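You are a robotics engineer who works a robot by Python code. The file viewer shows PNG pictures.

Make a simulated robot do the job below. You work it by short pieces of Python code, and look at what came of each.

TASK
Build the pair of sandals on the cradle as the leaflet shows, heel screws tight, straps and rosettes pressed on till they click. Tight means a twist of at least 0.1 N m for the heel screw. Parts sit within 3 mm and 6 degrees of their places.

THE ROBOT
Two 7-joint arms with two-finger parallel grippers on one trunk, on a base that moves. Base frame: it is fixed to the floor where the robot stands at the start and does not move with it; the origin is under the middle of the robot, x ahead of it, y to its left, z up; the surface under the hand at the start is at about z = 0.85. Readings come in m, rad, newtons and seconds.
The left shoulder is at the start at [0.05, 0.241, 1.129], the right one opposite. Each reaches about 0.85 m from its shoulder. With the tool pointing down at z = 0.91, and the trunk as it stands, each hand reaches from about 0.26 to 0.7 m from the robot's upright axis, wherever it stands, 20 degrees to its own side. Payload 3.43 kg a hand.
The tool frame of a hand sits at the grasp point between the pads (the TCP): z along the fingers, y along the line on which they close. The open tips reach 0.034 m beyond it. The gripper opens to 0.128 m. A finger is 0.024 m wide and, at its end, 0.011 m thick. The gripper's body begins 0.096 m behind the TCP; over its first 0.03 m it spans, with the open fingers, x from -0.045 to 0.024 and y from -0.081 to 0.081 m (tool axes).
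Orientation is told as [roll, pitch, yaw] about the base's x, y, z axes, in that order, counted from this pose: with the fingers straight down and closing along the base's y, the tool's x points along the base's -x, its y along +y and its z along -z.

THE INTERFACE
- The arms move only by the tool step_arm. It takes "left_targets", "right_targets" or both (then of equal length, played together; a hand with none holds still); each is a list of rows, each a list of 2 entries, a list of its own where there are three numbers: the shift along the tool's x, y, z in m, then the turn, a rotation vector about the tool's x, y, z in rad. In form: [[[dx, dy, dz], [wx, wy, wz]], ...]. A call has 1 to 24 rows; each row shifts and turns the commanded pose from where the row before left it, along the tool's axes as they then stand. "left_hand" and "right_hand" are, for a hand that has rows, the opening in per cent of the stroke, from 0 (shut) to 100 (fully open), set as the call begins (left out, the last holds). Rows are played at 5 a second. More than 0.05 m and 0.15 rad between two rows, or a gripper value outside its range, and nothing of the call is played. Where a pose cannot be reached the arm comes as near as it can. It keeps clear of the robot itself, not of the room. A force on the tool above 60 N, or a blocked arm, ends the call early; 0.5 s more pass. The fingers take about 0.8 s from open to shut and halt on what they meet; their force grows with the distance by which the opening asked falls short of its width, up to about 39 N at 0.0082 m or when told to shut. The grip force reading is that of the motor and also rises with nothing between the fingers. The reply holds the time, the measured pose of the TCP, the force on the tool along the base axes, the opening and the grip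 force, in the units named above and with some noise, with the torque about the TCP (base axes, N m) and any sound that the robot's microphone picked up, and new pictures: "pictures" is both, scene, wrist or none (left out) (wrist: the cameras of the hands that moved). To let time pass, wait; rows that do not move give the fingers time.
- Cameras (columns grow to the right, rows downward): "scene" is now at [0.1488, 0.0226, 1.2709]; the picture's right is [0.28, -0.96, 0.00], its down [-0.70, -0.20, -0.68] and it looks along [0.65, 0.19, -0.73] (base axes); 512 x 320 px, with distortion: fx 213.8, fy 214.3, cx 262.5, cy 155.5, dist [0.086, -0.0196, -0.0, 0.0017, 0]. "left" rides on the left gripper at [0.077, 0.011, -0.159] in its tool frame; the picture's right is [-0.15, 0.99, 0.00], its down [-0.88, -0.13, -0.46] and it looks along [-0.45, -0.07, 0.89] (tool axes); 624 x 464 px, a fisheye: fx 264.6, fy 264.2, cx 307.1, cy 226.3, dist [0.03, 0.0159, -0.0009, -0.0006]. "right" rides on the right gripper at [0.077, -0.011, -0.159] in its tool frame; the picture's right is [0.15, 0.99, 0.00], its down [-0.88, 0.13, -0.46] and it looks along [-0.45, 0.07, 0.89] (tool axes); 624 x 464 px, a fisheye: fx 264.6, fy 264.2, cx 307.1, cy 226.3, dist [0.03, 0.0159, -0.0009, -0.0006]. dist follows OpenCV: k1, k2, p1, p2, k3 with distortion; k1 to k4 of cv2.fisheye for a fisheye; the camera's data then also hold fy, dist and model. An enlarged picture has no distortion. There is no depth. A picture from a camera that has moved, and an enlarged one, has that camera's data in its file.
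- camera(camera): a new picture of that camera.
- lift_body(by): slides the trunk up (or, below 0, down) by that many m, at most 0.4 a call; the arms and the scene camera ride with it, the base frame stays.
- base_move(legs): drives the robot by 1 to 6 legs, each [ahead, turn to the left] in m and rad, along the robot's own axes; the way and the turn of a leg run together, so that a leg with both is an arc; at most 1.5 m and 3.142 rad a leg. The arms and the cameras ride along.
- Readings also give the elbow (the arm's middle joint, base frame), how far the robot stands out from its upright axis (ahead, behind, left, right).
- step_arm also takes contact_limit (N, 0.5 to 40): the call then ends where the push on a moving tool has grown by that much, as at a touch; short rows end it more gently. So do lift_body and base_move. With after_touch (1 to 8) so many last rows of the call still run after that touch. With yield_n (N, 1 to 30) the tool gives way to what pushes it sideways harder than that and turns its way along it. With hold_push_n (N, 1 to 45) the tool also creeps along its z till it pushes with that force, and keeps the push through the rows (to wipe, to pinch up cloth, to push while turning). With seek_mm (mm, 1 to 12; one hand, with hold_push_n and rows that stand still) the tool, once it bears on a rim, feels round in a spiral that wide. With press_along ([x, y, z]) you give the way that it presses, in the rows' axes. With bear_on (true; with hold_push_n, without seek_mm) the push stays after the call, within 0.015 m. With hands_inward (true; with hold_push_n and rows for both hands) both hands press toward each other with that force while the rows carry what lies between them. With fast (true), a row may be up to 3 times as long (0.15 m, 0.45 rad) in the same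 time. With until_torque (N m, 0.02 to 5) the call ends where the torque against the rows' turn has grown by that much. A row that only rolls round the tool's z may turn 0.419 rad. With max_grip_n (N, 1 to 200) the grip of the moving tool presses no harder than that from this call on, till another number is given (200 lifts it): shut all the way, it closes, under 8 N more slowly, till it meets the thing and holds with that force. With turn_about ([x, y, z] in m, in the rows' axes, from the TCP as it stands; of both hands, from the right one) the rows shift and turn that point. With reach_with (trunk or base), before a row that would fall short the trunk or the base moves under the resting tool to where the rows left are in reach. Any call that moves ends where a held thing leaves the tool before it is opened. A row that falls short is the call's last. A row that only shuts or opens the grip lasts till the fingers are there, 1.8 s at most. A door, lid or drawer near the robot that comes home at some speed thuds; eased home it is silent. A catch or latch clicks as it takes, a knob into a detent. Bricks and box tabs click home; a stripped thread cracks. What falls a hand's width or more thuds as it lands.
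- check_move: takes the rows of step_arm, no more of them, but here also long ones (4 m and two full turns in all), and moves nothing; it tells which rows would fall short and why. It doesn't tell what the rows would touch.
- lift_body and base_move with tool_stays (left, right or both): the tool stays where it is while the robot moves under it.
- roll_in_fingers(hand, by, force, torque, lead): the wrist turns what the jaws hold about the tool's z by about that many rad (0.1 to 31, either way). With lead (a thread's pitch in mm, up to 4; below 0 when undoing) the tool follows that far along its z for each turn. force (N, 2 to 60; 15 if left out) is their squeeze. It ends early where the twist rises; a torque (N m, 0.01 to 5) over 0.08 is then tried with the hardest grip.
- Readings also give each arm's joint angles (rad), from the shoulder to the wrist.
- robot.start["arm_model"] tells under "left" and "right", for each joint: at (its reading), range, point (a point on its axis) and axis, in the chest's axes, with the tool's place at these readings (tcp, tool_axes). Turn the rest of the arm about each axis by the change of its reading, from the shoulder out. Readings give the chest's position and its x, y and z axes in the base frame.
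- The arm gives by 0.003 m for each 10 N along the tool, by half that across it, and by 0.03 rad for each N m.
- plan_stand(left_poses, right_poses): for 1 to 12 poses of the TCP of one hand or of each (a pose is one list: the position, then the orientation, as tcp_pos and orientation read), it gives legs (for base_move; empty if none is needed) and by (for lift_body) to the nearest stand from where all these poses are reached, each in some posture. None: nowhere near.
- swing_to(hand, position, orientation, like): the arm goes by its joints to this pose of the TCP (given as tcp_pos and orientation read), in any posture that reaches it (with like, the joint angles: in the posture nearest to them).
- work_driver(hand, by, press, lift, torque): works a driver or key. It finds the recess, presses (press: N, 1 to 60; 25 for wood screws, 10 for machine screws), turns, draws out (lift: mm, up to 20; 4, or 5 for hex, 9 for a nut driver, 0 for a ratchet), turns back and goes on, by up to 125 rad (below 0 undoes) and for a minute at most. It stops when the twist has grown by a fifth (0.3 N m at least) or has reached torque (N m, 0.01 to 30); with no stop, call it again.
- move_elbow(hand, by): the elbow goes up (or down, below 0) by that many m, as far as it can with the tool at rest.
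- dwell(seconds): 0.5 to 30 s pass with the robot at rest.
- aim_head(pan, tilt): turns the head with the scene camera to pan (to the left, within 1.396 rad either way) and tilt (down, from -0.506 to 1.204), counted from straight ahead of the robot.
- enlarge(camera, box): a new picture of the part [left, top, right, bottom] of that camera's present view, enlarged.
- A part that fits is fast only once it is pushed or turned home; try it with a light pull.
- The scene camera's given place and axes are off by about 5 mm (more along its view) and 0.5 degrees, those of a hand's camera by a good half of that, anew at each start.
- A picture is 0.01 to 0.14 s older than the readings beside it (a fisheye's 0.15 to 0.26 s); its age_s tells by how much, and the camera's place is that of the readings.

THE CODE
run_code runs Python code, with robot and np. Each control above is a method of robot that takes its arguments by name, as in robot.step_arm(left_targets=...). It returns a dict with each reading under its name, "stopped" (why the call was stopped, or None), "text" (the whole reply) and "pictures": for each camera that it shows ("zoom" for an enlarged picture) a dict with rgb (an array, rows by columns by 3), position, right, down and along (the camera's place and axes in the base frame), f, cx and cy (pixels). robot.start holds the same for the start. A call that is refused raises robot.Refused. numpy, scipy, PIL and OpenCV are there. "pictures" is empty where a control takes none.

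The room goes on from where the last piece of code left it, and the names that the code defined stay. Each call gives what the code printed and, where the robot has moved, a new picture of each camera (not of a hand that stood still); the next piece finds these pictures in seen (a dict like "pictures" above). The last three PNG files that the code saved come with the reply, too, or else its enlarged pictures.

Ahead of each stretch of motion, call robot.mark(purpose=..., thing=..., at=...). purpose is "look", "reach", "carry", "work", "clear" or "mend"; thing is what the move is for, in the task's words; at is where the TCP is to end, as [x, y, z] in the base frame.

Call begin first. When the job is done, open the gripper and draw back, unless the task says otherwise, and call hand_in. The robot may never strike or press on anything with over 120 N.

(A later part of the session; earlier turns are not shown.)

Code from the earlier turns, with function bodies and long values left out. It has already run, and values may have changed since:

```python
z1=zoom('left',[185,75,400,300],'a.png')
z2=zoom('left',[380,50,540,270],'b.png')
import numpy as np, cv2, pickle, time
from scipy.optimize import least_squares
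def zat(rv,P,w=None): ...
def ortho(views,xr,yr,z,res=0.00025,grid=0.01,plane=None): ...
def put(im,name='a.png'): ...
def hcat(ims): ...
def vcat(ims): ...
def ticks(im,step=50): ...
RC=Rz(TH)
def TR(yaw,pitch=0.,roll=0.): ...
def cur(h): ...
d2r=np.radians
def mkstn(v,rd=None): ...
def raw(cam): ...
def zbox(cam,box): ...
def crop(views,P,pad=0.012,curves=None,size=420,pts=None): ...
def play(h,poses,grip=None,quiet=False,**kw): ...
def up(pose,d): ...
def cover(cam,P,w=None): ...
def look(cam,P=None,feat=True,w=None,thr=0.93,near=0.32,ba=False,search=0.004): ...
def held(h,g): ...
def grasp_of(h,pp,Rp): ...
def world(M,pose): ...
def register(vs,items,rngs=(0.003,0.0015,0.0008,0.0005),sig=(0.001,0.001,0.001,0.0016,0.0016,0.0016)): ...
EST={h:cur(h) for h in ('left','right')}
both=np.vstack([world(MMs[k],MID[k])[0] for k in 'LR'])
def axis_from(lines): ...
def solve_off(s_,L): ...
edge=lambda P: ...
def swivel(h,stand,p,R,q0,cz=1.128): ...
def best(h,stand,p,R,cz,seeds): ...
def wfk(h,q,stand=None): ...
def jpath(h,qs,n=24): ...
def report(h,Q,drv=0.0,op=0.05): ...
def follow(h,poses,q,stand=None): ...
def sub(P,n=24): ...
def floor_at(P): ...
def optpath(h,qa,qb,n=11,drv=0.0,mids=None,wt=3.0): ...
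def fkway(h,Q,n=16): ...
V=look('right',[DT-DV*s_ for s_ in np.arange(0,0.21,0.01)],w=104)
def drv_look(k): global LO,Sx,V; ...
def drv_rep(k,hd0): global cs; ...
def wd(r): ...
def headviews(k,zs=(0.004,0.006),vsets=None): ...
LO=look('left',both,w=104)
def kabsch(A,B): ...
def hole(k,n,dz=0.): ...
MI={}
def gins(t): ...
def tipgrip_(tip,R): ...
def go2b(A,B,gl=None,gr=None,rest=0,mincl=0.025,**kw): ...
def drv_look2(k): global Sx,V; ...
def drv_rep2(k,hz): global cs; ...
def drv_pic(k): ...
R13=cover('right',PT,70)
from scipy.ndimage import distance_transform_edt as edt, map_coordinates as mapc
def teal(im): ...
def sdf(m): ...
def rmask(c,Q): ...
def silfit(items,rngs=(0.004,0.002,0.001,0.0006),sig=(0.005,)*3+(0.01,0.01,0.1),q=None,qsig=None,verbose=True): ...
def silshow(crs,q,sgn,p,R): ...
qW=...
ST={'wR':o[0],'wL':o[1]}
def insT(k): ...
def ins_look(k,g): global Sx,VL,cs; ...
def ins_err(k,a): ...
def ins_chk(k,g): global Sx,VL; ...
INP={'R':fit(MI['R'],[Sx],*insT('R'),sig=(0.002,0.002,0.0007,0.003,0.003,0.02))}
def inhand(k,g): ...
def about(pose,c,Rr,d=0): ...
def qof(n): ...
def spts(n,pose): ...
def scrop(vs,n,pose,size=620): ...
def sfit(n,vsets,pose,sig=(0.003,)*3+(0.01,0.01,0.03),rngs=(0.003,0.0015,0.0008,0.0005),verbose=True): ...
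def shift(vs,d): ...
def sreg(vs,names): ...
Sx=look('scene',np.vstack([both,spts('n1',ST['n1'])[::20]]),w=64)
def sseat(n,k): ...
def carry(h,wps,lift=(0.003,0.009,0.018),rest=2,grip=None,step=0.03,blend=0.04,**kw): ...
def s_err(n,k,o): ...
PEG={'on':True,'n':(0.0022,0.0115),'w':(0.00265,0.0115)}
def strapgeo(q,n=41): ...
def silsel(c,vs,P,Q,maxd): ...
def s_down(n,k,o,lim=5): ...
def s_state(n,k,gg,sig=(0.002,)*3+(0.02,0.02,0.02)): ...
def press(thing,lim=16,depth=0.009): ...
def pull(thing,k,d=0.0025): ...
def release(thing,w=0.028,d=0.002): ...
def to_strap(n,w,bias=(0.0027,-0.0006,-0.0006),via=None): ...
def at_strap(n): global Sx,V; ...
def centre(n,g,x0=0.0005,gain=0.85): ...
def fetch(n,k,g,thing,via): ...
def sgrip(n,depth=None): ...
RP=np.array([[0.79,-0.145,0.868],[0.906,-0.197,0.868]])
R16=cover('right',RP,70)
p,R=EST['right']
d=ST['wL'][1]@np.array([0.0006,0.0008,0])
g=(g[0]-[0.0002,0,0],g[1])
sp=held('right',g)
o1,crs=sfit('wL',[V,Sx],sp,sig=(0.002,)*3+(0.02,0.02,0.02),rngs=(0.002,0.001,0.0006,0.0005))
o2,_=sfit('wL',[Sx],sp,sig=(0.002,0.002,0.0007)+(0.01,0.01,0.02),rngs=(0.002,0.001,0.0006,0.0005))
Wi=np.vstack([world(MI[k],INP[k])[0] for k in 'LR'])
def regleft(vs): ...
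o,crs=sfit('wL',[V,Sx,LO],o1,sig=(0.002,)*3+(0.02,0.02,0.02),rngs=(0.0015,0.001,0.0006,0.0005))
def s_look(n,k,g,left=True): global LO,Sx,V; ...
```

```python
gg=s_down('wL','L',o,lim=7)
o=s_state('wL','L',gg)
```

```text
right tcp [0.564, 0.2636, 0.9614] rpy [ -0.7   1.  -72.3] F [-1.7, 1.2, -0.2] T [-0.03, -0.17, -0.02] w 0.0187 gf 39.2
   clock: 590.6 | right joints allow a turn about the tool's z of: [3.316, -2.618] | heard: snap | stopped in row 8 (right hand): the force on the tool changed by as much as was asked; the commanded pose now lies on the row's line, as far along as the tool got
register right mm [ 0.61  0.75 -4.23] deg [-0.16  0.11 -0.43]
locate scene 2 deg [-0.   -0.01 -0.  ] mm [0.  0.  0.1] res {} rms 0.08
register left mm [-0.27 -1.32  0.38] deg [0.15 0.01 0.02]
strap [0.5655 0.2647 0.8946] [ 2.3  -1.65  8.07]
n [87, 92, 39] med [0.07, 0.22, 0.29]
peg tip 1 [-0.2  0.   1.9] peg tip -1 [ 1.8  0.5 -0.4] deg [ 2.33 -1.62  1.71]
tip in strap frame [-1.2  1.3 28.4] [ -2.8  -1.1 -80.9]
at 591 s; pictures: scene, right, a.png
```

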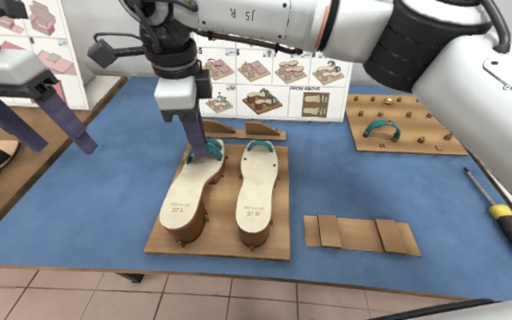

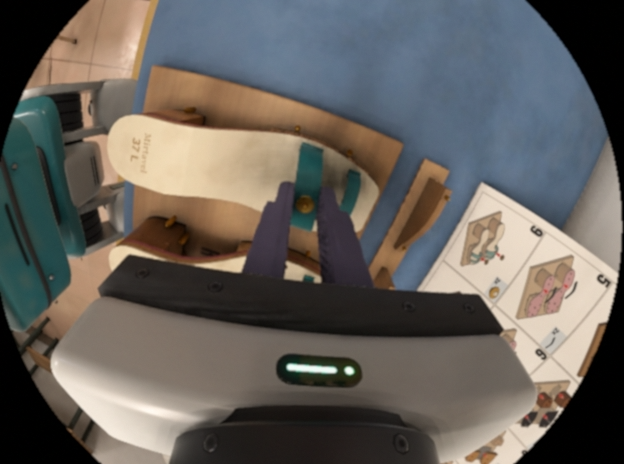

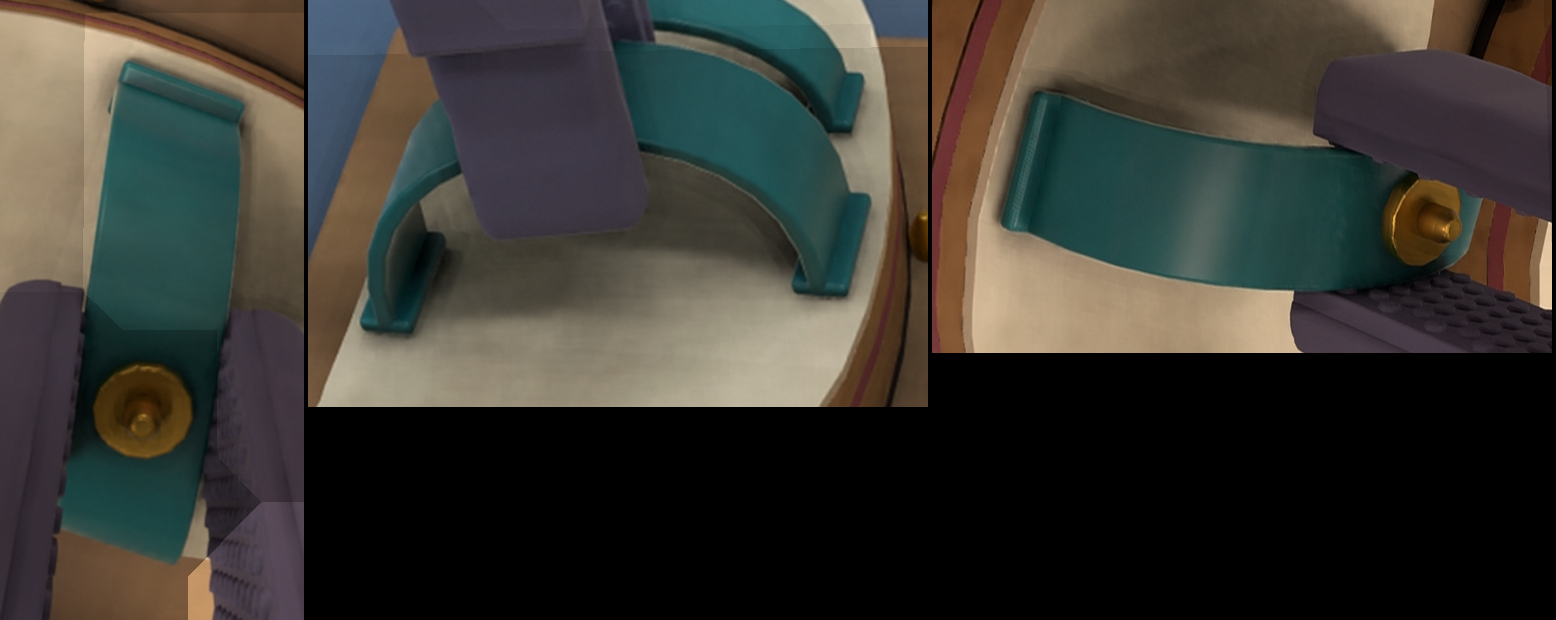

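```python
EST['right']=cur('right')
r=press('wide strap on the left sandal',lim=15)
def s_scene(n,k):
    global Sx
    T=sseat(n,k); Sx=look('scene',both,w=64); Sx+=[zat(Sx[0],T[0]+[0,0,0.01],48)]
    o,crs=sfit(n,[Sx],up(T,0.0008),sig=(0.001,0.001,0.002,0.02,0.02,0.02),rngs=(0.002,0.001,0.0006,0.0005)); s_err(n,k,o); return crs[0]
c1=s_scene('wL','L')
seat=pull('wide strap on the left sandal','L',d=0.003)
c2=s_scene('wL','L'); put(hcat([ticks(c1.img),ticks(c2.img)]))
```

```text
right tcp [0.5645, 0.2637, 0.9611] rpy [ -0.9   1.  -72.1] F [-0.1, -0.3, 1.9] T [-0.04, -0.19, 0.0] w 0.0187 gf 39.0
   clock: 592.8 | right joints allow a turn about the tool's z of: [3.316, -2.618] | stopped in row 7 (right hand): the force on the tool changed by as much as was asked; the commanded pose now lies on the row's line, as far along as the tool got
locate scene 2 deg [-0. -0. -0.] mm [0.  0.  0.1] res {} rms 0.07
strap [0.5646 0.2636 0.8959] [0.62 0.01 6.2 ]
n [109] med [0.06]
peg tip 1 [-0.4 -0.9  2.4] peg tip -1 [-0.7 -1.   1.7] deg [ 0.62  0.01 -0.19]
right tcp [0.5638, 0.2645, 0.9615] rpy [ -0.9   1.  -72.4] F [-2.0, -0.4, -2.6] T [0.02, -0.13, 0.0] w 0.0187 gf 39.1
   clock: 593.8 | right joints allow a turn about the tool's z of: [3.316, -2.618]
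locate scene 2 deg [ 0. -0.  0.] mm [0. 0. 0.] res {} rms 0.08
insole toe moved [ 0.7 -0.6  1.2] heel [ 0.7 -0.6  1.2]
locate scene 2 deg [ 0. -0.  0.] mm [0.  0.1 0. ] res {} rms 0.08
strap [0.5646 0.2637 0.8971] [0.79 0.09 6.18]
n [107] med [0.06]
peg tip 1 [-0.3 -0.8  3.7] peg tip -1 [-0.6 -0.9  2.7] deg [ 0.79  0.09 -0.21]
at 594 s; pictures: scene, a.png
```

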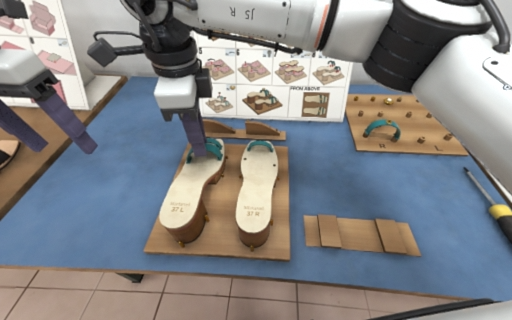

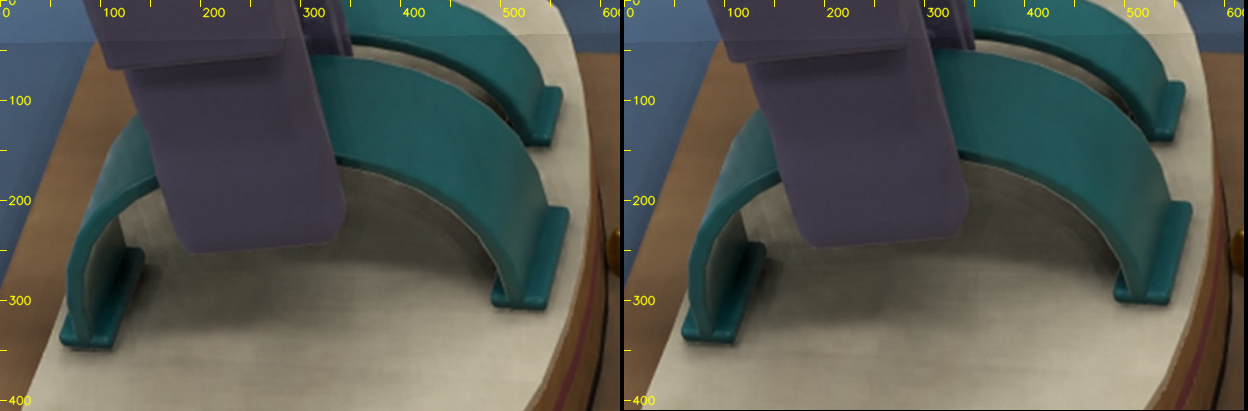

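```python
release('wide strap on the left sandal',w=0.034,d=0.0025)
g=to_strap('wR',0.034,bias=(0.0022,-0.0012,-0.0008),via=[(np.array([0.635,0.03,1.01]),TR(d2r(-85)))])
```

```text
right tcp [0.5639, 0.2651, 0.9586] rpy [ -0.9   1.2 -72.5] F [0.3, -0.2, 0.5] T [-0.03, -0.02, 0.0] w 0.0339 gf 0.1
   clock: 595.3 | right joints allow a turn about the tool's z of: [3.316, -2.618]
leaf 0.089 18
right tcp [0.7444, -0.1492, 0.9405] rpy [  0.1  -0.2 -94.8] F [-0.3, -0.6, -0.4] T [0.03, 0.0, -0.02] w 0.0339 gf 0.0
   clock: 599.5 | right joints allow a turn about the tool's z of: [3.665, -2.269]
sreg mm [[0.6, -0.2, 0.0]]
sreg mm [[0.0, 0.0, 0.1]]
tip in strap frame [-0.4 -0.1 34. ] [   0.1   -0.2 -101.7] plan [   0.     0.  -101.9]
locate scene 2 deg [ 0. -0. -0.] mm [0. 0. 0.] res {} rms 0.08
heel [ 0.4  0.7 -0.3] toe [ 0.5 -0.5 -0.1] deg [ 0.01 -0.05 -0.36]
heel [ 0.5 -0.3  0.1] toe [ 0.4  0.4 -0.1] deg [-0.01  0.07  0.21]
at 600 s; pictures: scene, right, a.png
```

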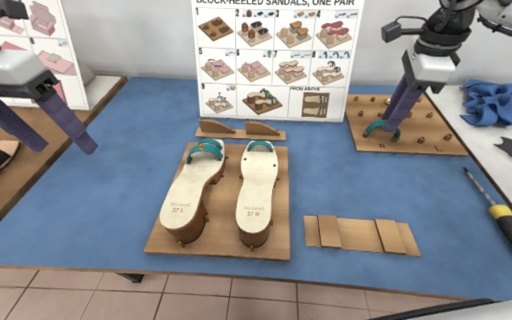

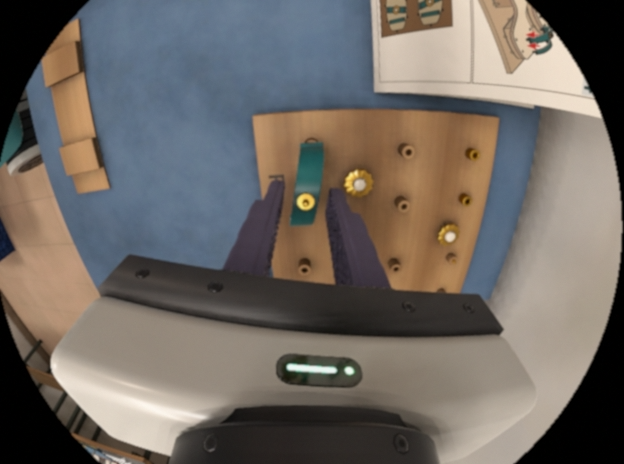

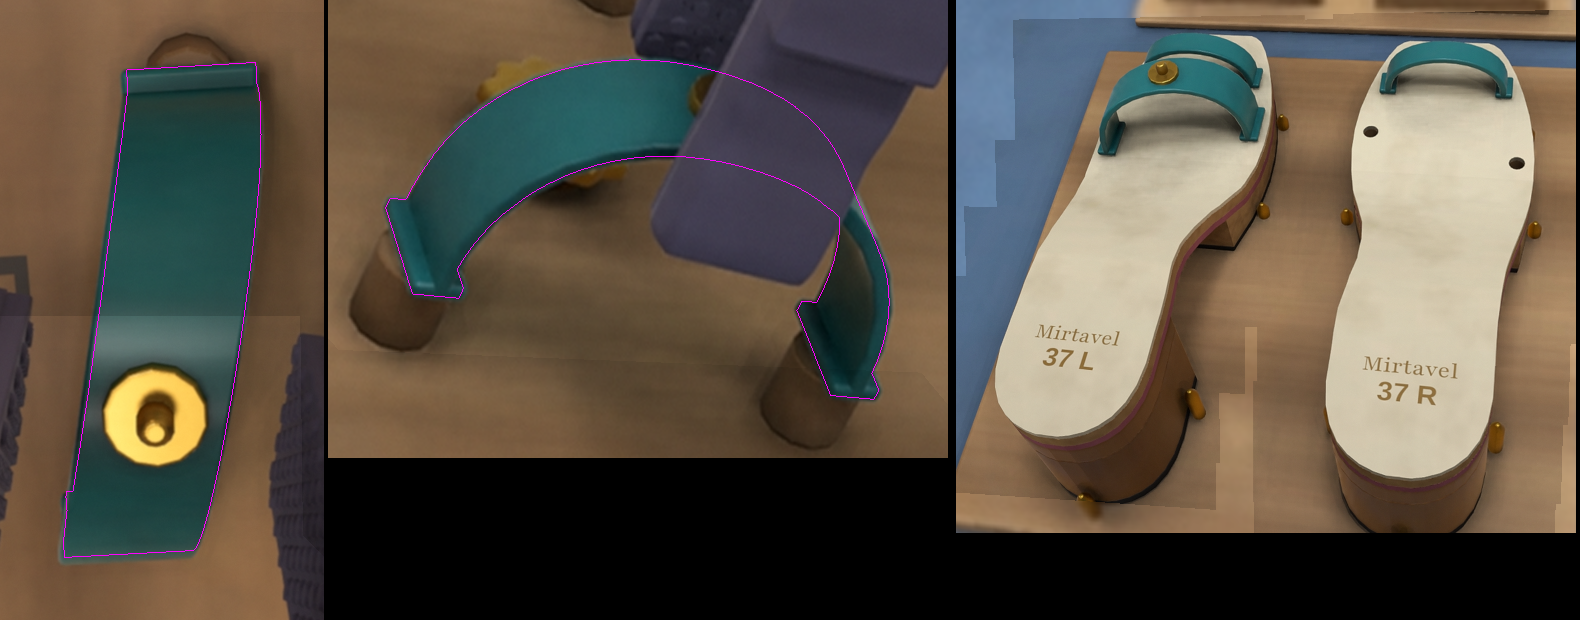

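```python
R17=cover('right',RP,70)
g=centre('wR',g,x0=0.0005,gain=0.9)
```

```text
sreg mm [[0.9, -0.8, -0.0]]
sreg mm [[-0.0, -0.1, -0.3]]
tip in strap frame [ 0.9 -0.4 29.1] [   0.1   -0.2 -101.8] plan [   0.     0.  -101.9]
locate scene 2 deg [-0.   -0.01 -0.  ] mm [0.  0.  0.1] res {} rms 0.07
heel [ 0.4  0.7 -0.3] toe [ 0.4 -0.5 -0.1] deg [ 0.01 -0.05 -0.36]
heel [ 0.5 -0.3  0.2] toe [ 0.4  0.4 -0.1] deg [-0.01  0.07  0.21]
at 600 s; pictures: scene, right, a.png
```

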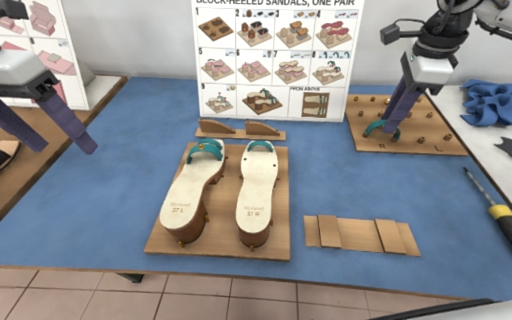

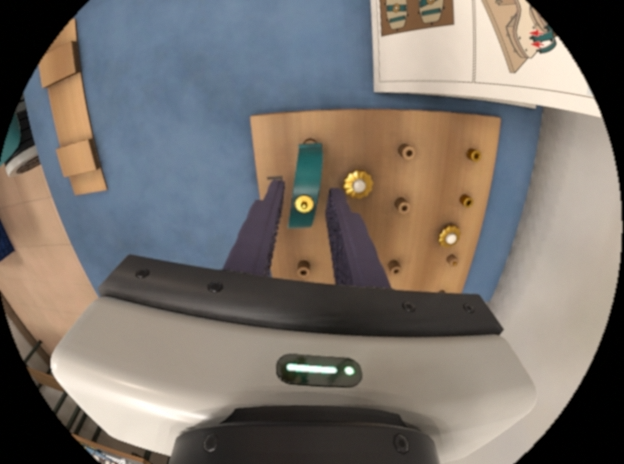

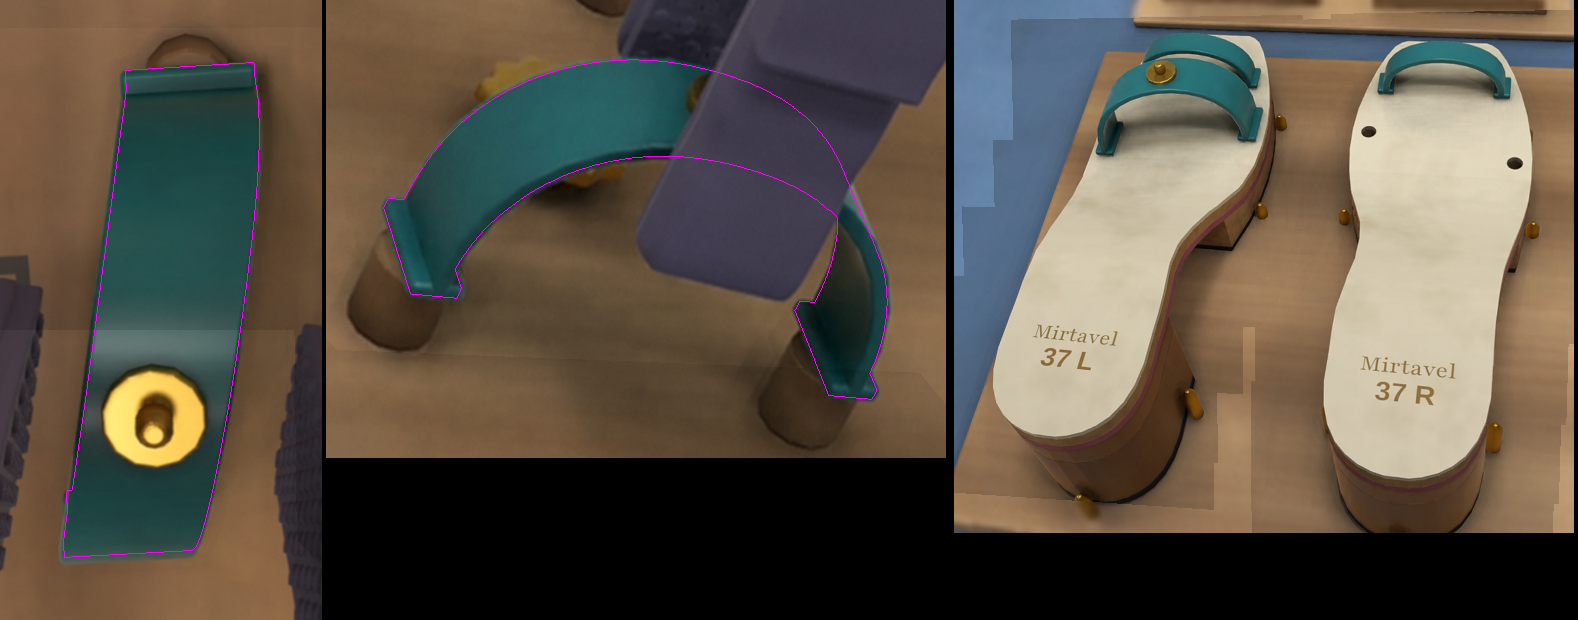

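```python
g=(g[0]-[0.0005,0,0],g[1])
o=fetch('wR','R',g,'wide strap to the right sandal',[(0.70,-0.10,1.005),(0.61,0.04,1.012)])
```

```text
right tcp [0.7455, -0.1481, 0.9361] rpy [  0.1  -0.2 -94.9] F [-0.9, -0.3, 0.4] T [0.0, 0.03, 0.03] w 0.0189 gf 39.0
   clock: 601.2 | right joints allow a turn about the tool's z of: [3.665, -2.269]
leaf 0.096
right tcp [0.5791, 0.1432, 0.978] rpy [ -0.1  -0.3 -95. ] F [0.0, -0.8, -1.2] T [0.0, 0.0, 0.0] w 0.0189 gf 38.6
   clock: 605.1 | right joints allow a turn about the tool's z of: [2.793, -3.142]
register right mm [ 1.26  0.41 -0.74] deg [-0.03 -0.08 -0.03]
locate scene 2 deg [-0.   -0.01 -0.  ] mm [0.  0.  0.1] res {} rms 0.08
register left mm [ 0.14 -0.25 -0.57] deg [-0.03 -0.09 -0.03]
strap [0.5811 0.1428 0.914 ] [0.04 0.22 7.08]
n [117, 98, 72] med [0.23, 0.1, 0.2]
peg tip 1 [ 0.8  1.3 20.1] peg tip -1 [ 1.   1.3 20.1] deg [0.04 0.22 0.16]
at 605 s; pictures: scene, right, a.png
```

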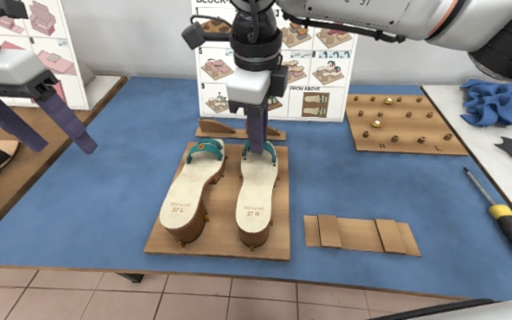

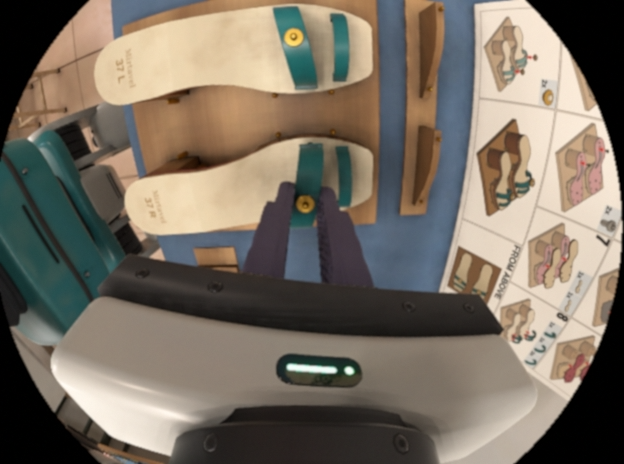

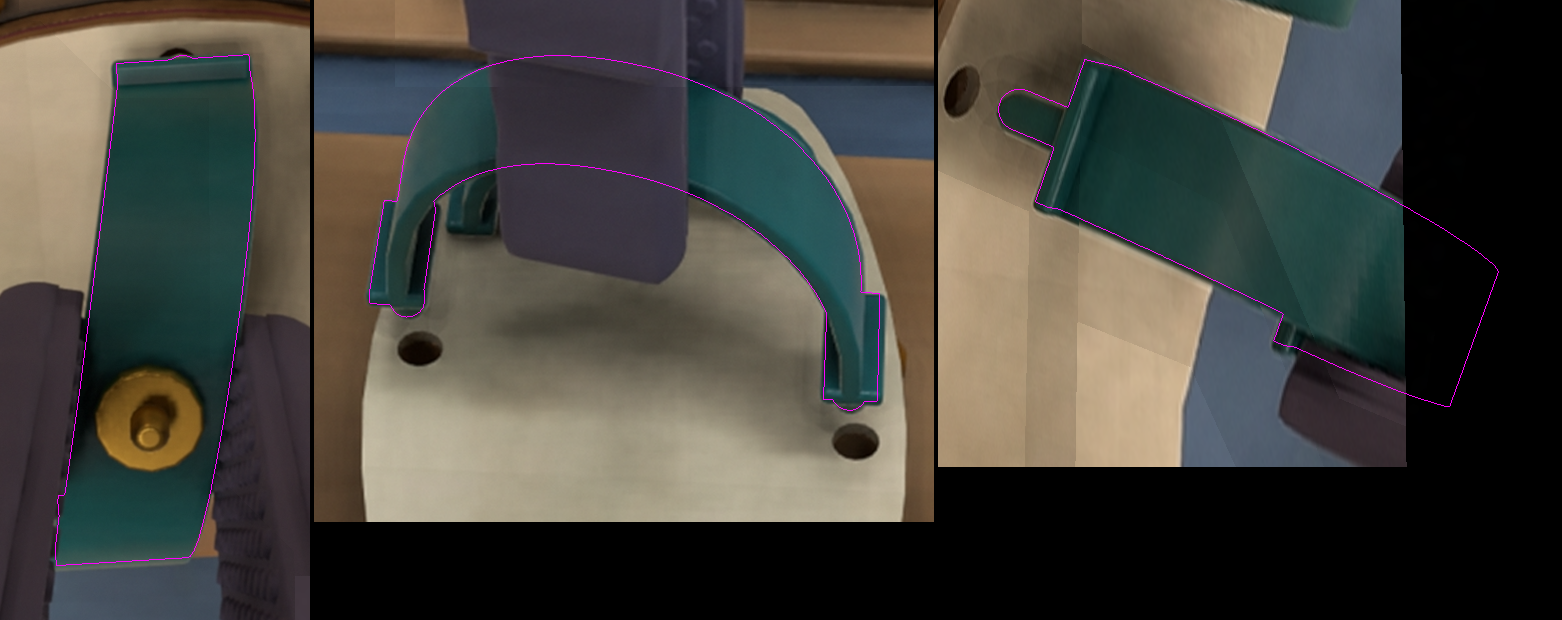

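```python
o=(o[0]-RC@np.array([0.0002,0.0002,0]),o[1])
gg=s_down('wR','R',o,lim=7)
c1=s_scene('wR','R'); put(ticks(c1.img))
```

```text
right tcp [0.5785, 0.1414, 0.9585] rpy [  0.2  -0.2 -95. ] F [-0.1, -0.7, -1.1] T [0.0, -0.18, 0.03] w 0.0189 gf 38.8
   clock: 607.3 | right joints allow a turn about the tool's z of: [2.793, -3.142] | heard: snap | stopped in row 7 (right hand): the force on the tool changed by as much as was asked; the commanded pose now lies on the row's line, as far along as the tool got
locate scene 2 deg [ 0.   -0.01 -0.  ] mm [0.  0.  0.1] res {} rms 0.08
strap [0.5778 0.1402 0.8976] [-0.25 -0.12  6.63]
n [96] med [0.05]
peg tip 1 [-2.4 -1.   3.6] peg tip -1 [-2.8 -0.9  3.9] deg [-0.25 -0.12 -0.29]
at 607 s; pictures: scene, right, a.png
```

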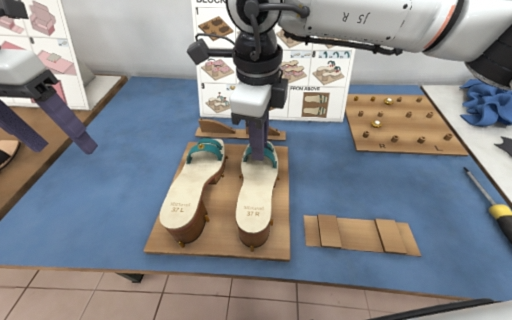

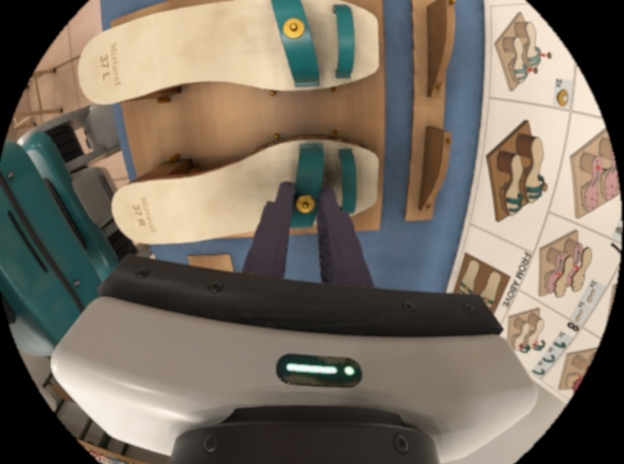

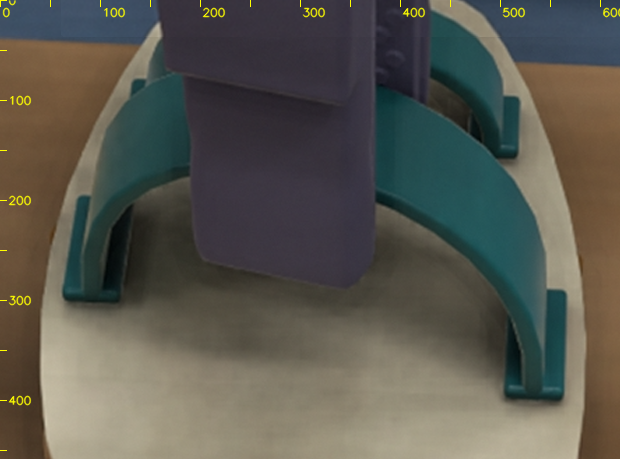

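```python
EST['right']=cur('right')
r=press('wide strap on the right sandal',lim=15)
c1=s_scene('wR','R')
seat=pull('wide strap on the right sandal','R',d=0.003)
c2=s_scene('wR','R'); put(hcat([ticks(c1.img),ticks(c2.img)]),'a.png')
S6=look('scene',RP,w=48)
cro=[[crop(vs,[P],0.02,size=420) for vs in (S6,R13,R16,R17)] for P in RP]
put(vcat([hcat([ticks(c.img) for c in row]) for row in cro]),'b.png')
```

```text
right tcp [0.5784, 0.1415, 0.9585] rpy [  0.3  -0.2 -95. ] F [-1.0, -0.7, 3.4] T [0.03, -0.16, 0.06] w 0.0189 gf 39.1
   clock: 609.3 | right joints allow a turn about the tool's z of: [2.793, -3.142] | stopped in row 7 (right hand): the force on the tool changed by as much as was asked; the commanded pose now lies on the row's line, as far along as the tool got
locate scene 2 deg [-0.   -0.01 -0.  ] mm [0.  0.  0.1] res {} rms 0.08
strap [0.578  0.1403 0.8974] [-0.38 -0.33  6.61]
n [92] med [0.06]
peg tip 1 [-2.2 -0.9  3.4] peg tip -1 [-2.5 -0.8  3.8] deg [-0.38 -0.33 -0.31]
right tcp [0.579, 0.14, 0.9595] rpy [  0.2  -0.2 -95. ] F [-0.9, -1.0, -2.5] T [0.04, -0.16, 0.02] w 0.0189 gf 38.9
   clock: 610.4 | right joints allow a turn about the tool's z of: [2.793, -3.142]
locate scene 2 deg [ 0. -0. -0.] mm [0. 0. 0.] res {} rms 0.07
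insole toe moved [-0.  -0.8  1.3] heel [0.1 0.  1.9]
locate scene 2 deg [ 0. -0.  0.] mm [0. 0. 0.] res {} rms 0.07
strap [0.5779 0.1402 0.8992] [-0.29 -0.19  6.61]
n [96] med [0.06]
peg tip 1 [-2.3 -1.   5.2] peg tip -1 [-2.7 -0.9  5.5] deg [-0.29 -0.18 -0.31]
locate scene 2 deg [ 0.   -0.    0.01] mm [ 0.  0. -0.] res {} rms 0.03
at 610 s; pictures: scene, a.png, b.png
```

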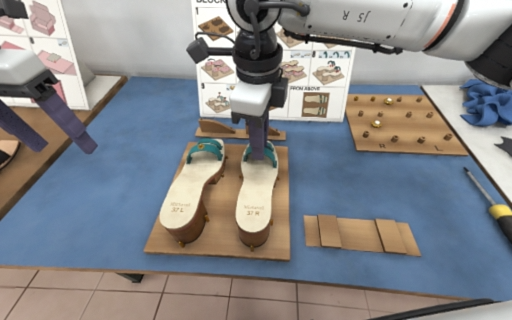

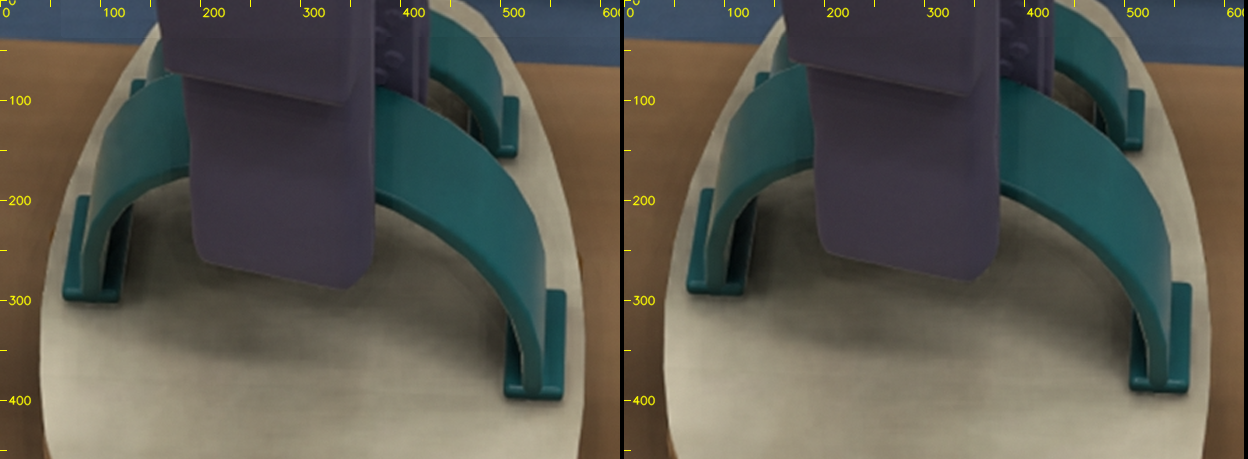

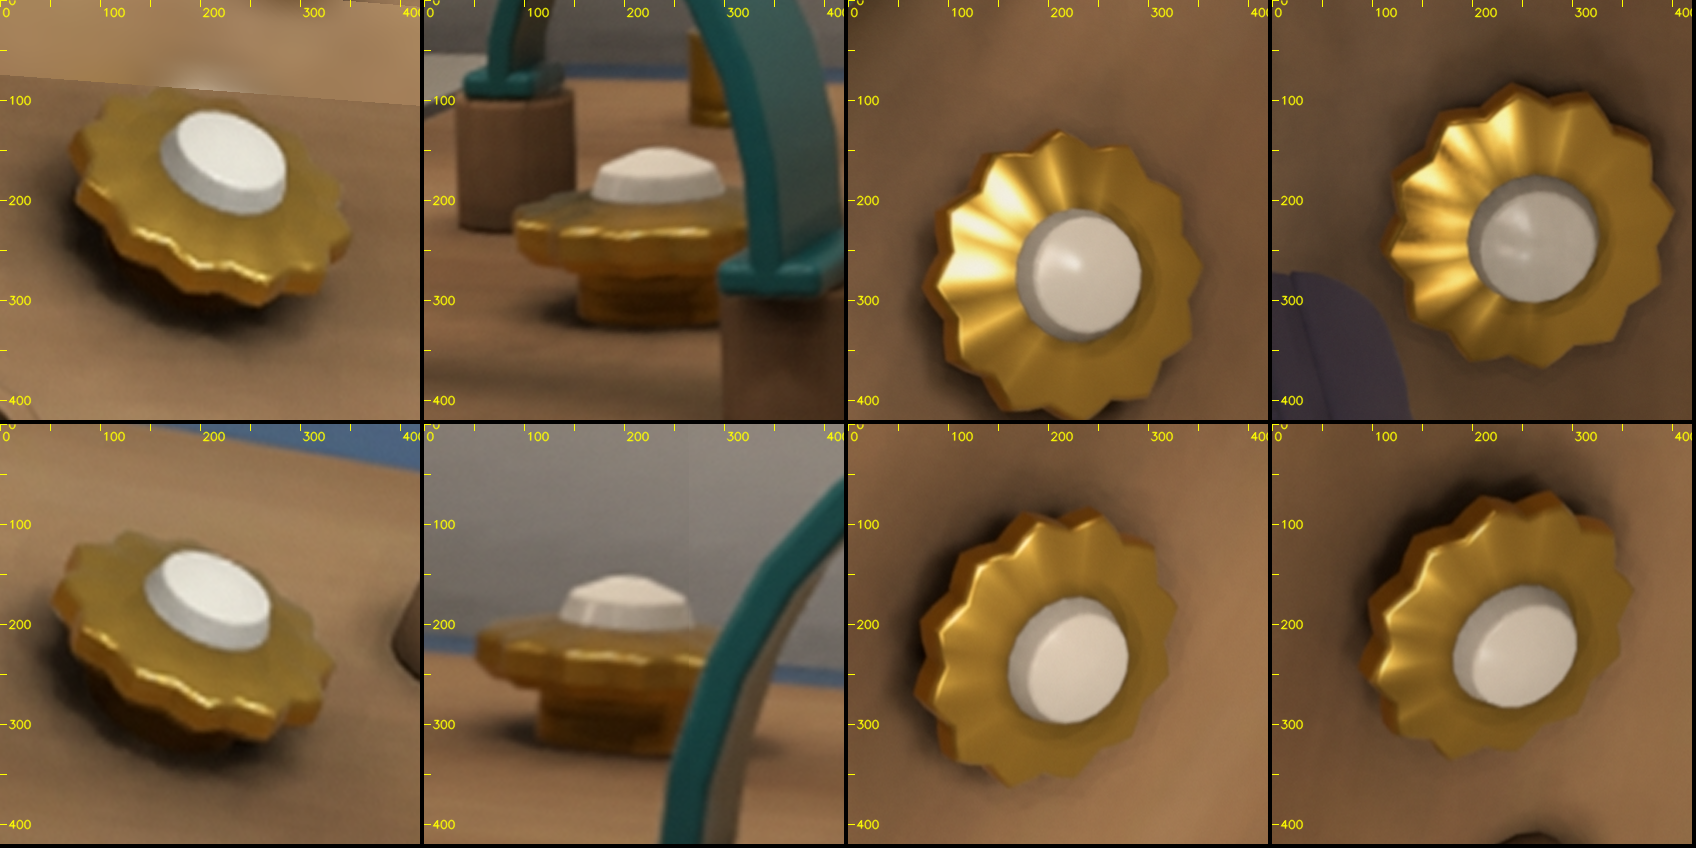

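```python
o1=ortho(R16,(0.72,1.03),(-0.33,-0.07),0.858,res=0.0004); o2=ortho(R17,(0.72,1.03),(-0.33,-0.07),0.858,res=0.0004)
gi=lambda o:o if isinstance(o,np.ndarray) else o[0]
put(hcat([gi(o1),gi(o2)]),'a.png')
rv=raw('right'); z1=zbox('right',[430,235,510,315]); z2=zbox('right',[460,125,560,225])
put(hcat([cv2.resize(z1.img,(800,800)),cv2.resize(z2.img,(800,800))]),'b.png')
```

```text
Traceback (most recent call last):
  File "code191", line 3, in <module>
    put(hcat([gi(o1),gi(o2)]),'a.png')
              ~~^^^^
  File "code191", line 2, in <lambda>
    gi=lambda o:o if isinstance(o,np.ndarray) else o[0]
                                                   ~^^^
TypeError: 'Ortho' object is not subscriptable
at 610 s; pictures: none, as the robot has not moved
```

```python
print(vars(o1).keys())
put(hcat([o1.img,o2.img]),'a.png')
rv=raw('right'); z1=zbox('right',[435,235,510,310]); z2=zbox('right',[470,130,555,215])
put(hcat([cv2.resize(z1.img,(800,800)),cv2.resize(z2.img,(800,800))]),'b.png')
```

```text
dict_keys(['img', 'x0', 'y0', 'res', 'z'])
at 610 s; pictures: a.png, b.png
```

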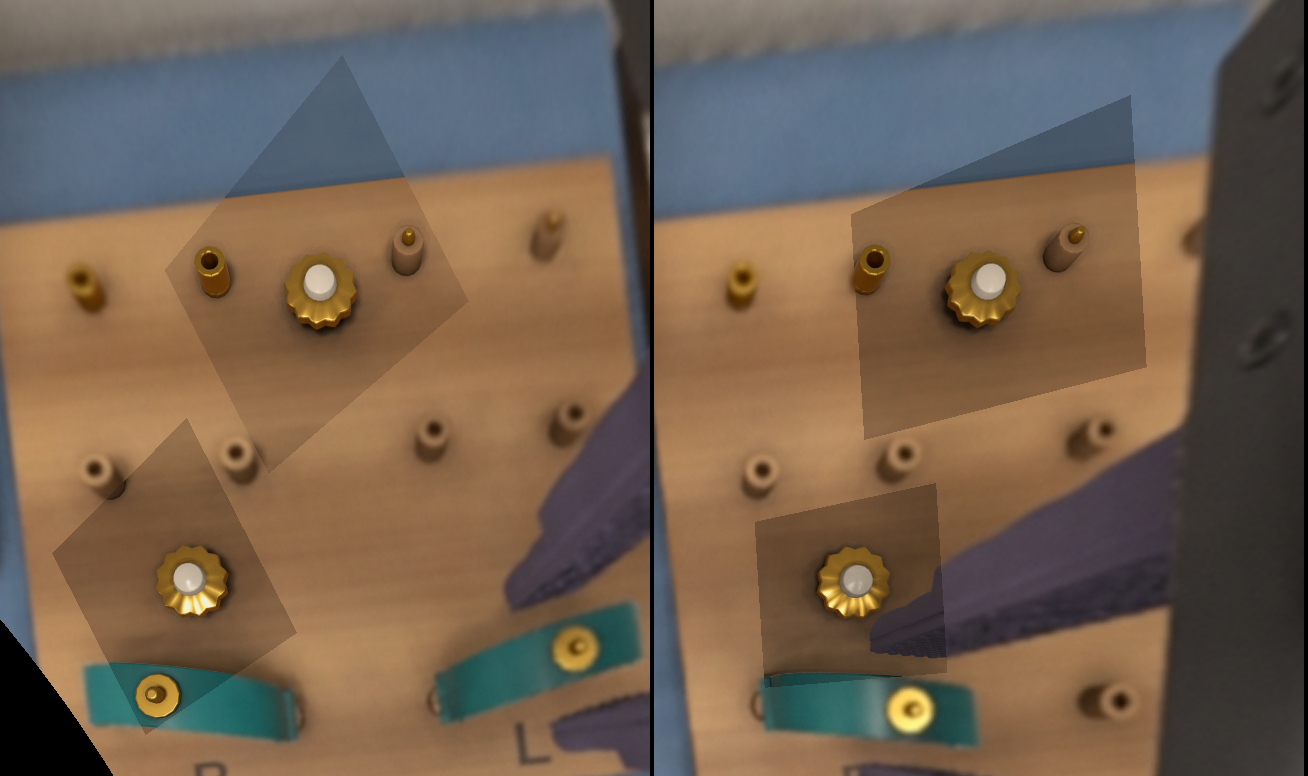

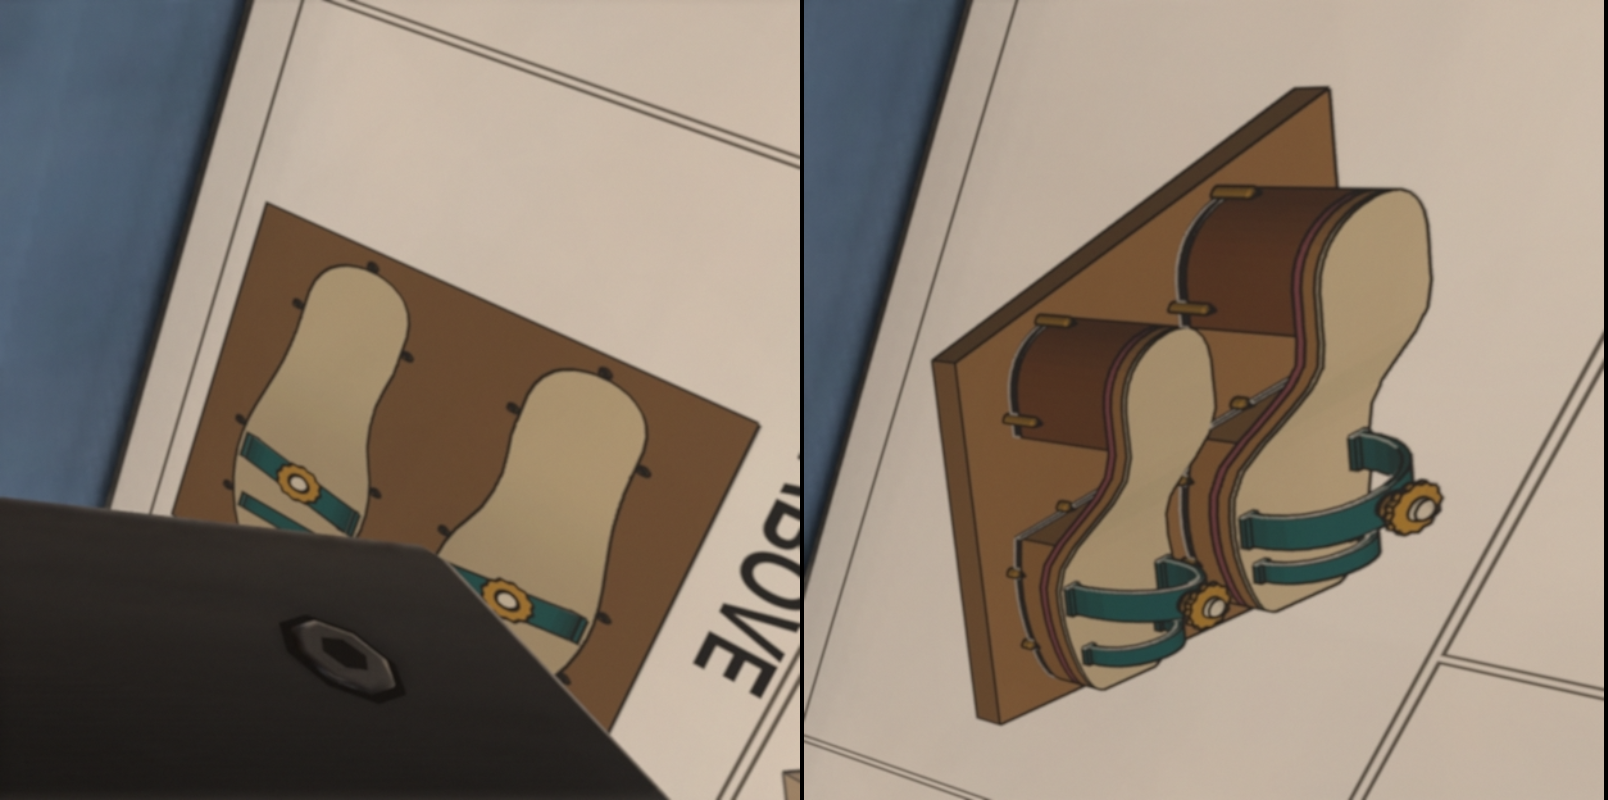

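```python
src='''
PEARL=[(0.00615,0.0103),(0.00525,0.013),(0.003,0.0143),(0.0,0.015)]
def rosgeo(prof=PEARL):
    a=np.linspace(0,2*np.pi,33)[:-1]; return np.vstack([np.c_[r*np.cos(a),r*np.sin(a),np.full_like(a,z)] for r,z in prof])
def pearlmask(c):
    f=cv2.GaussianBlur(c.img.astype(np.float32),(0,0),1.0); m=((f[...,2]/(f[...,0]+1)>0.62)&(f[...,1]/(f[...,0]+1)>0.78)&(f[...,2]<f[...,0]*1.12)&(f[...,2]<f[...,1]*1.06)&(f.mean(-1)>50)).astype(np.uint8)
    return cv2.morphologyEx(m,cv2.MORPH_OPEN,cv2.getStructuringElement(cv2.MORPH_ELLIPSE,(9,9)))
def hullD(c,P):
    h=cv2.convexHull(c.proj(P).astype(np.float32))[:,0]; return h
def pearlfit(vsets,p,R=np.eye(3),sig=(0.003,0.003,0.003),rngs=(0.003,0.0012,0.0006,0.0004),verbose=True):
    crs=[crop(vs,[p+R@[0,0,0.009]],0.02,size=420) for vs in vsets]; G=rosgeo()@R.T; x=np.zeros(3); sig=np.array(sig)
    for c in crs:
        c.D=cv2.GaussianBlur(sdf(pearlmask(c)>0),(0,0),0.8); c.res=np.linalg.norm(p-c.pose()[0])/c.f; c.G=np.gradient(cv2.GaussianBlur(c.D,(0,0),1.5))
    for rng in rngs:
        S=[]
        for c in crs:
            uv=c.proj(G+p+x); I=cv2.convexHull(uv.astype(np.float32),returnPoints=False)[:,0]; n=uv[I]-uv[I].mean(0); n/=np.linalg.norm(n,axis=1,keepdims=True)
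            g=np.stack([mapc(c.G[k],uv[I].T[::-1],order=1,mode='nearest') for k in(1,0)],1); d=mapc(c.D,uv[I].T[::-1],order=1,mode='nearest')*c.res
            S.append(I[(np.abs(d)<rng)&((g*n).sum(1)>0.6)])
        rs=lambda x:[mapc(c.D,c.proj(G[I]+p+x).T[::-1],order=1,mode='nearest')*c.res for c,I in zip(crs,S)]
        x=least_squares(lambda y:np.r_[np.concatenate(rs(y*1e-3))/max(0.0002,rng/4),y*1e-3/sig],x*1e3,loss='soft_l1',diff_step=None,jac='3-point',x_scale=1).x*1e-3
    if verbose: print('rosette',(p+x).round(4),'moved',(x*1000).round(2),'n',[len(r) for r in rs(x)],'med',[round(float(np.median(r))*1000,2) if len(r) else None for r in rs(x)])
    ims=[]
    for c in crs:
        im=c.img.copy(); cv2.polylines(im,[np.round(hullD(c,G+p+x)*16).astype(np.int32)],True,(255,0,255),1,cv2.LINE_AA,4); ims.append(im)
    return p+x,ims
def staryaw(vs,p):
    a=np.radians(np.arange(0,360,1.)); r=np.linspace(0.0118,0.0133,6); P=p+np.stack([r[:,None]*np.cos(a),r[:,None]*np.sin(a),np.full((6,360),0.0088)],-1)
    c=crop(vs,[p+[0,0,0.009]],0.02,size=420); uv=c.proj(P.reshape(-1,3)); f=c.img.astype(float); s=(f[...,1]-f[...,2])/(f[...,1]+f[...,2]+5)
    v=mapc(s,uv.T[::-1],order=1).reshape(6,360).mean(0); z=(v*np.exp(1j*12*a)).sum(); return np.degrees(np.angle(z))/12,abs(z)/360
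'''
open('lib13.py','w').write(src); exec(src)
ROS={}; allim=[]
for n,P in (('near',[0.796,-0.1476,0.858]),('far',[0.911,-0.199,0.858])):
    ROS[n],ims=pearlfit([S6,R16,R17],np.array(P)); allim.append(hcat(ims))
    print(n,[np.round(staryaw(vs,pearlfit([vs],ROS[n],sig=(0.003,0.003,1e-4),verbose=False)[0]),2) for vs in (R16,R17)])
put(vcat(allim),'a.png')
zi=cv2.resize(z1.img,(800,800)); print(z1.img.shape)
# cradle corners in the leaflet: heel-side corners, and the two side edges' direction
A_,B_=np.array([267,203.]),np.array([760,426.]); C_,D_=np.array([173,514.]),np.array([610,730.])
best=None
Hm=cv2.getPerspectiveTransform(np.float32([A_,B_,D_,C_]),np.float32([[50,50],[1150,50],[1150,1010],[50,1060]]))
put(cv2.warpPerspective(zi,Hm,(1200,1200),flags=cv2.INTER_CUBIC),'b.png')
```

```text
rosette [ 0.7958 -0.148   0.8566] moved [-0.22 -0.4  -1.37] n [8, 28, 28] med [0.17, -0.05, -0.03]
near [array([13.43,  0.  ]), array([13.54,  0.01])]
rosette [ 0.9095 -0.1977  0.8581] moved [-1.49  1.35  0.11] n [23, 8, 34] med [-0.06, -0.1, -0.16]
far [array([-6.28,  0.01]), array([-6.59,  0.01])]
(624, 624, 3)
at 610 s; pictures: a.png, b.png
```

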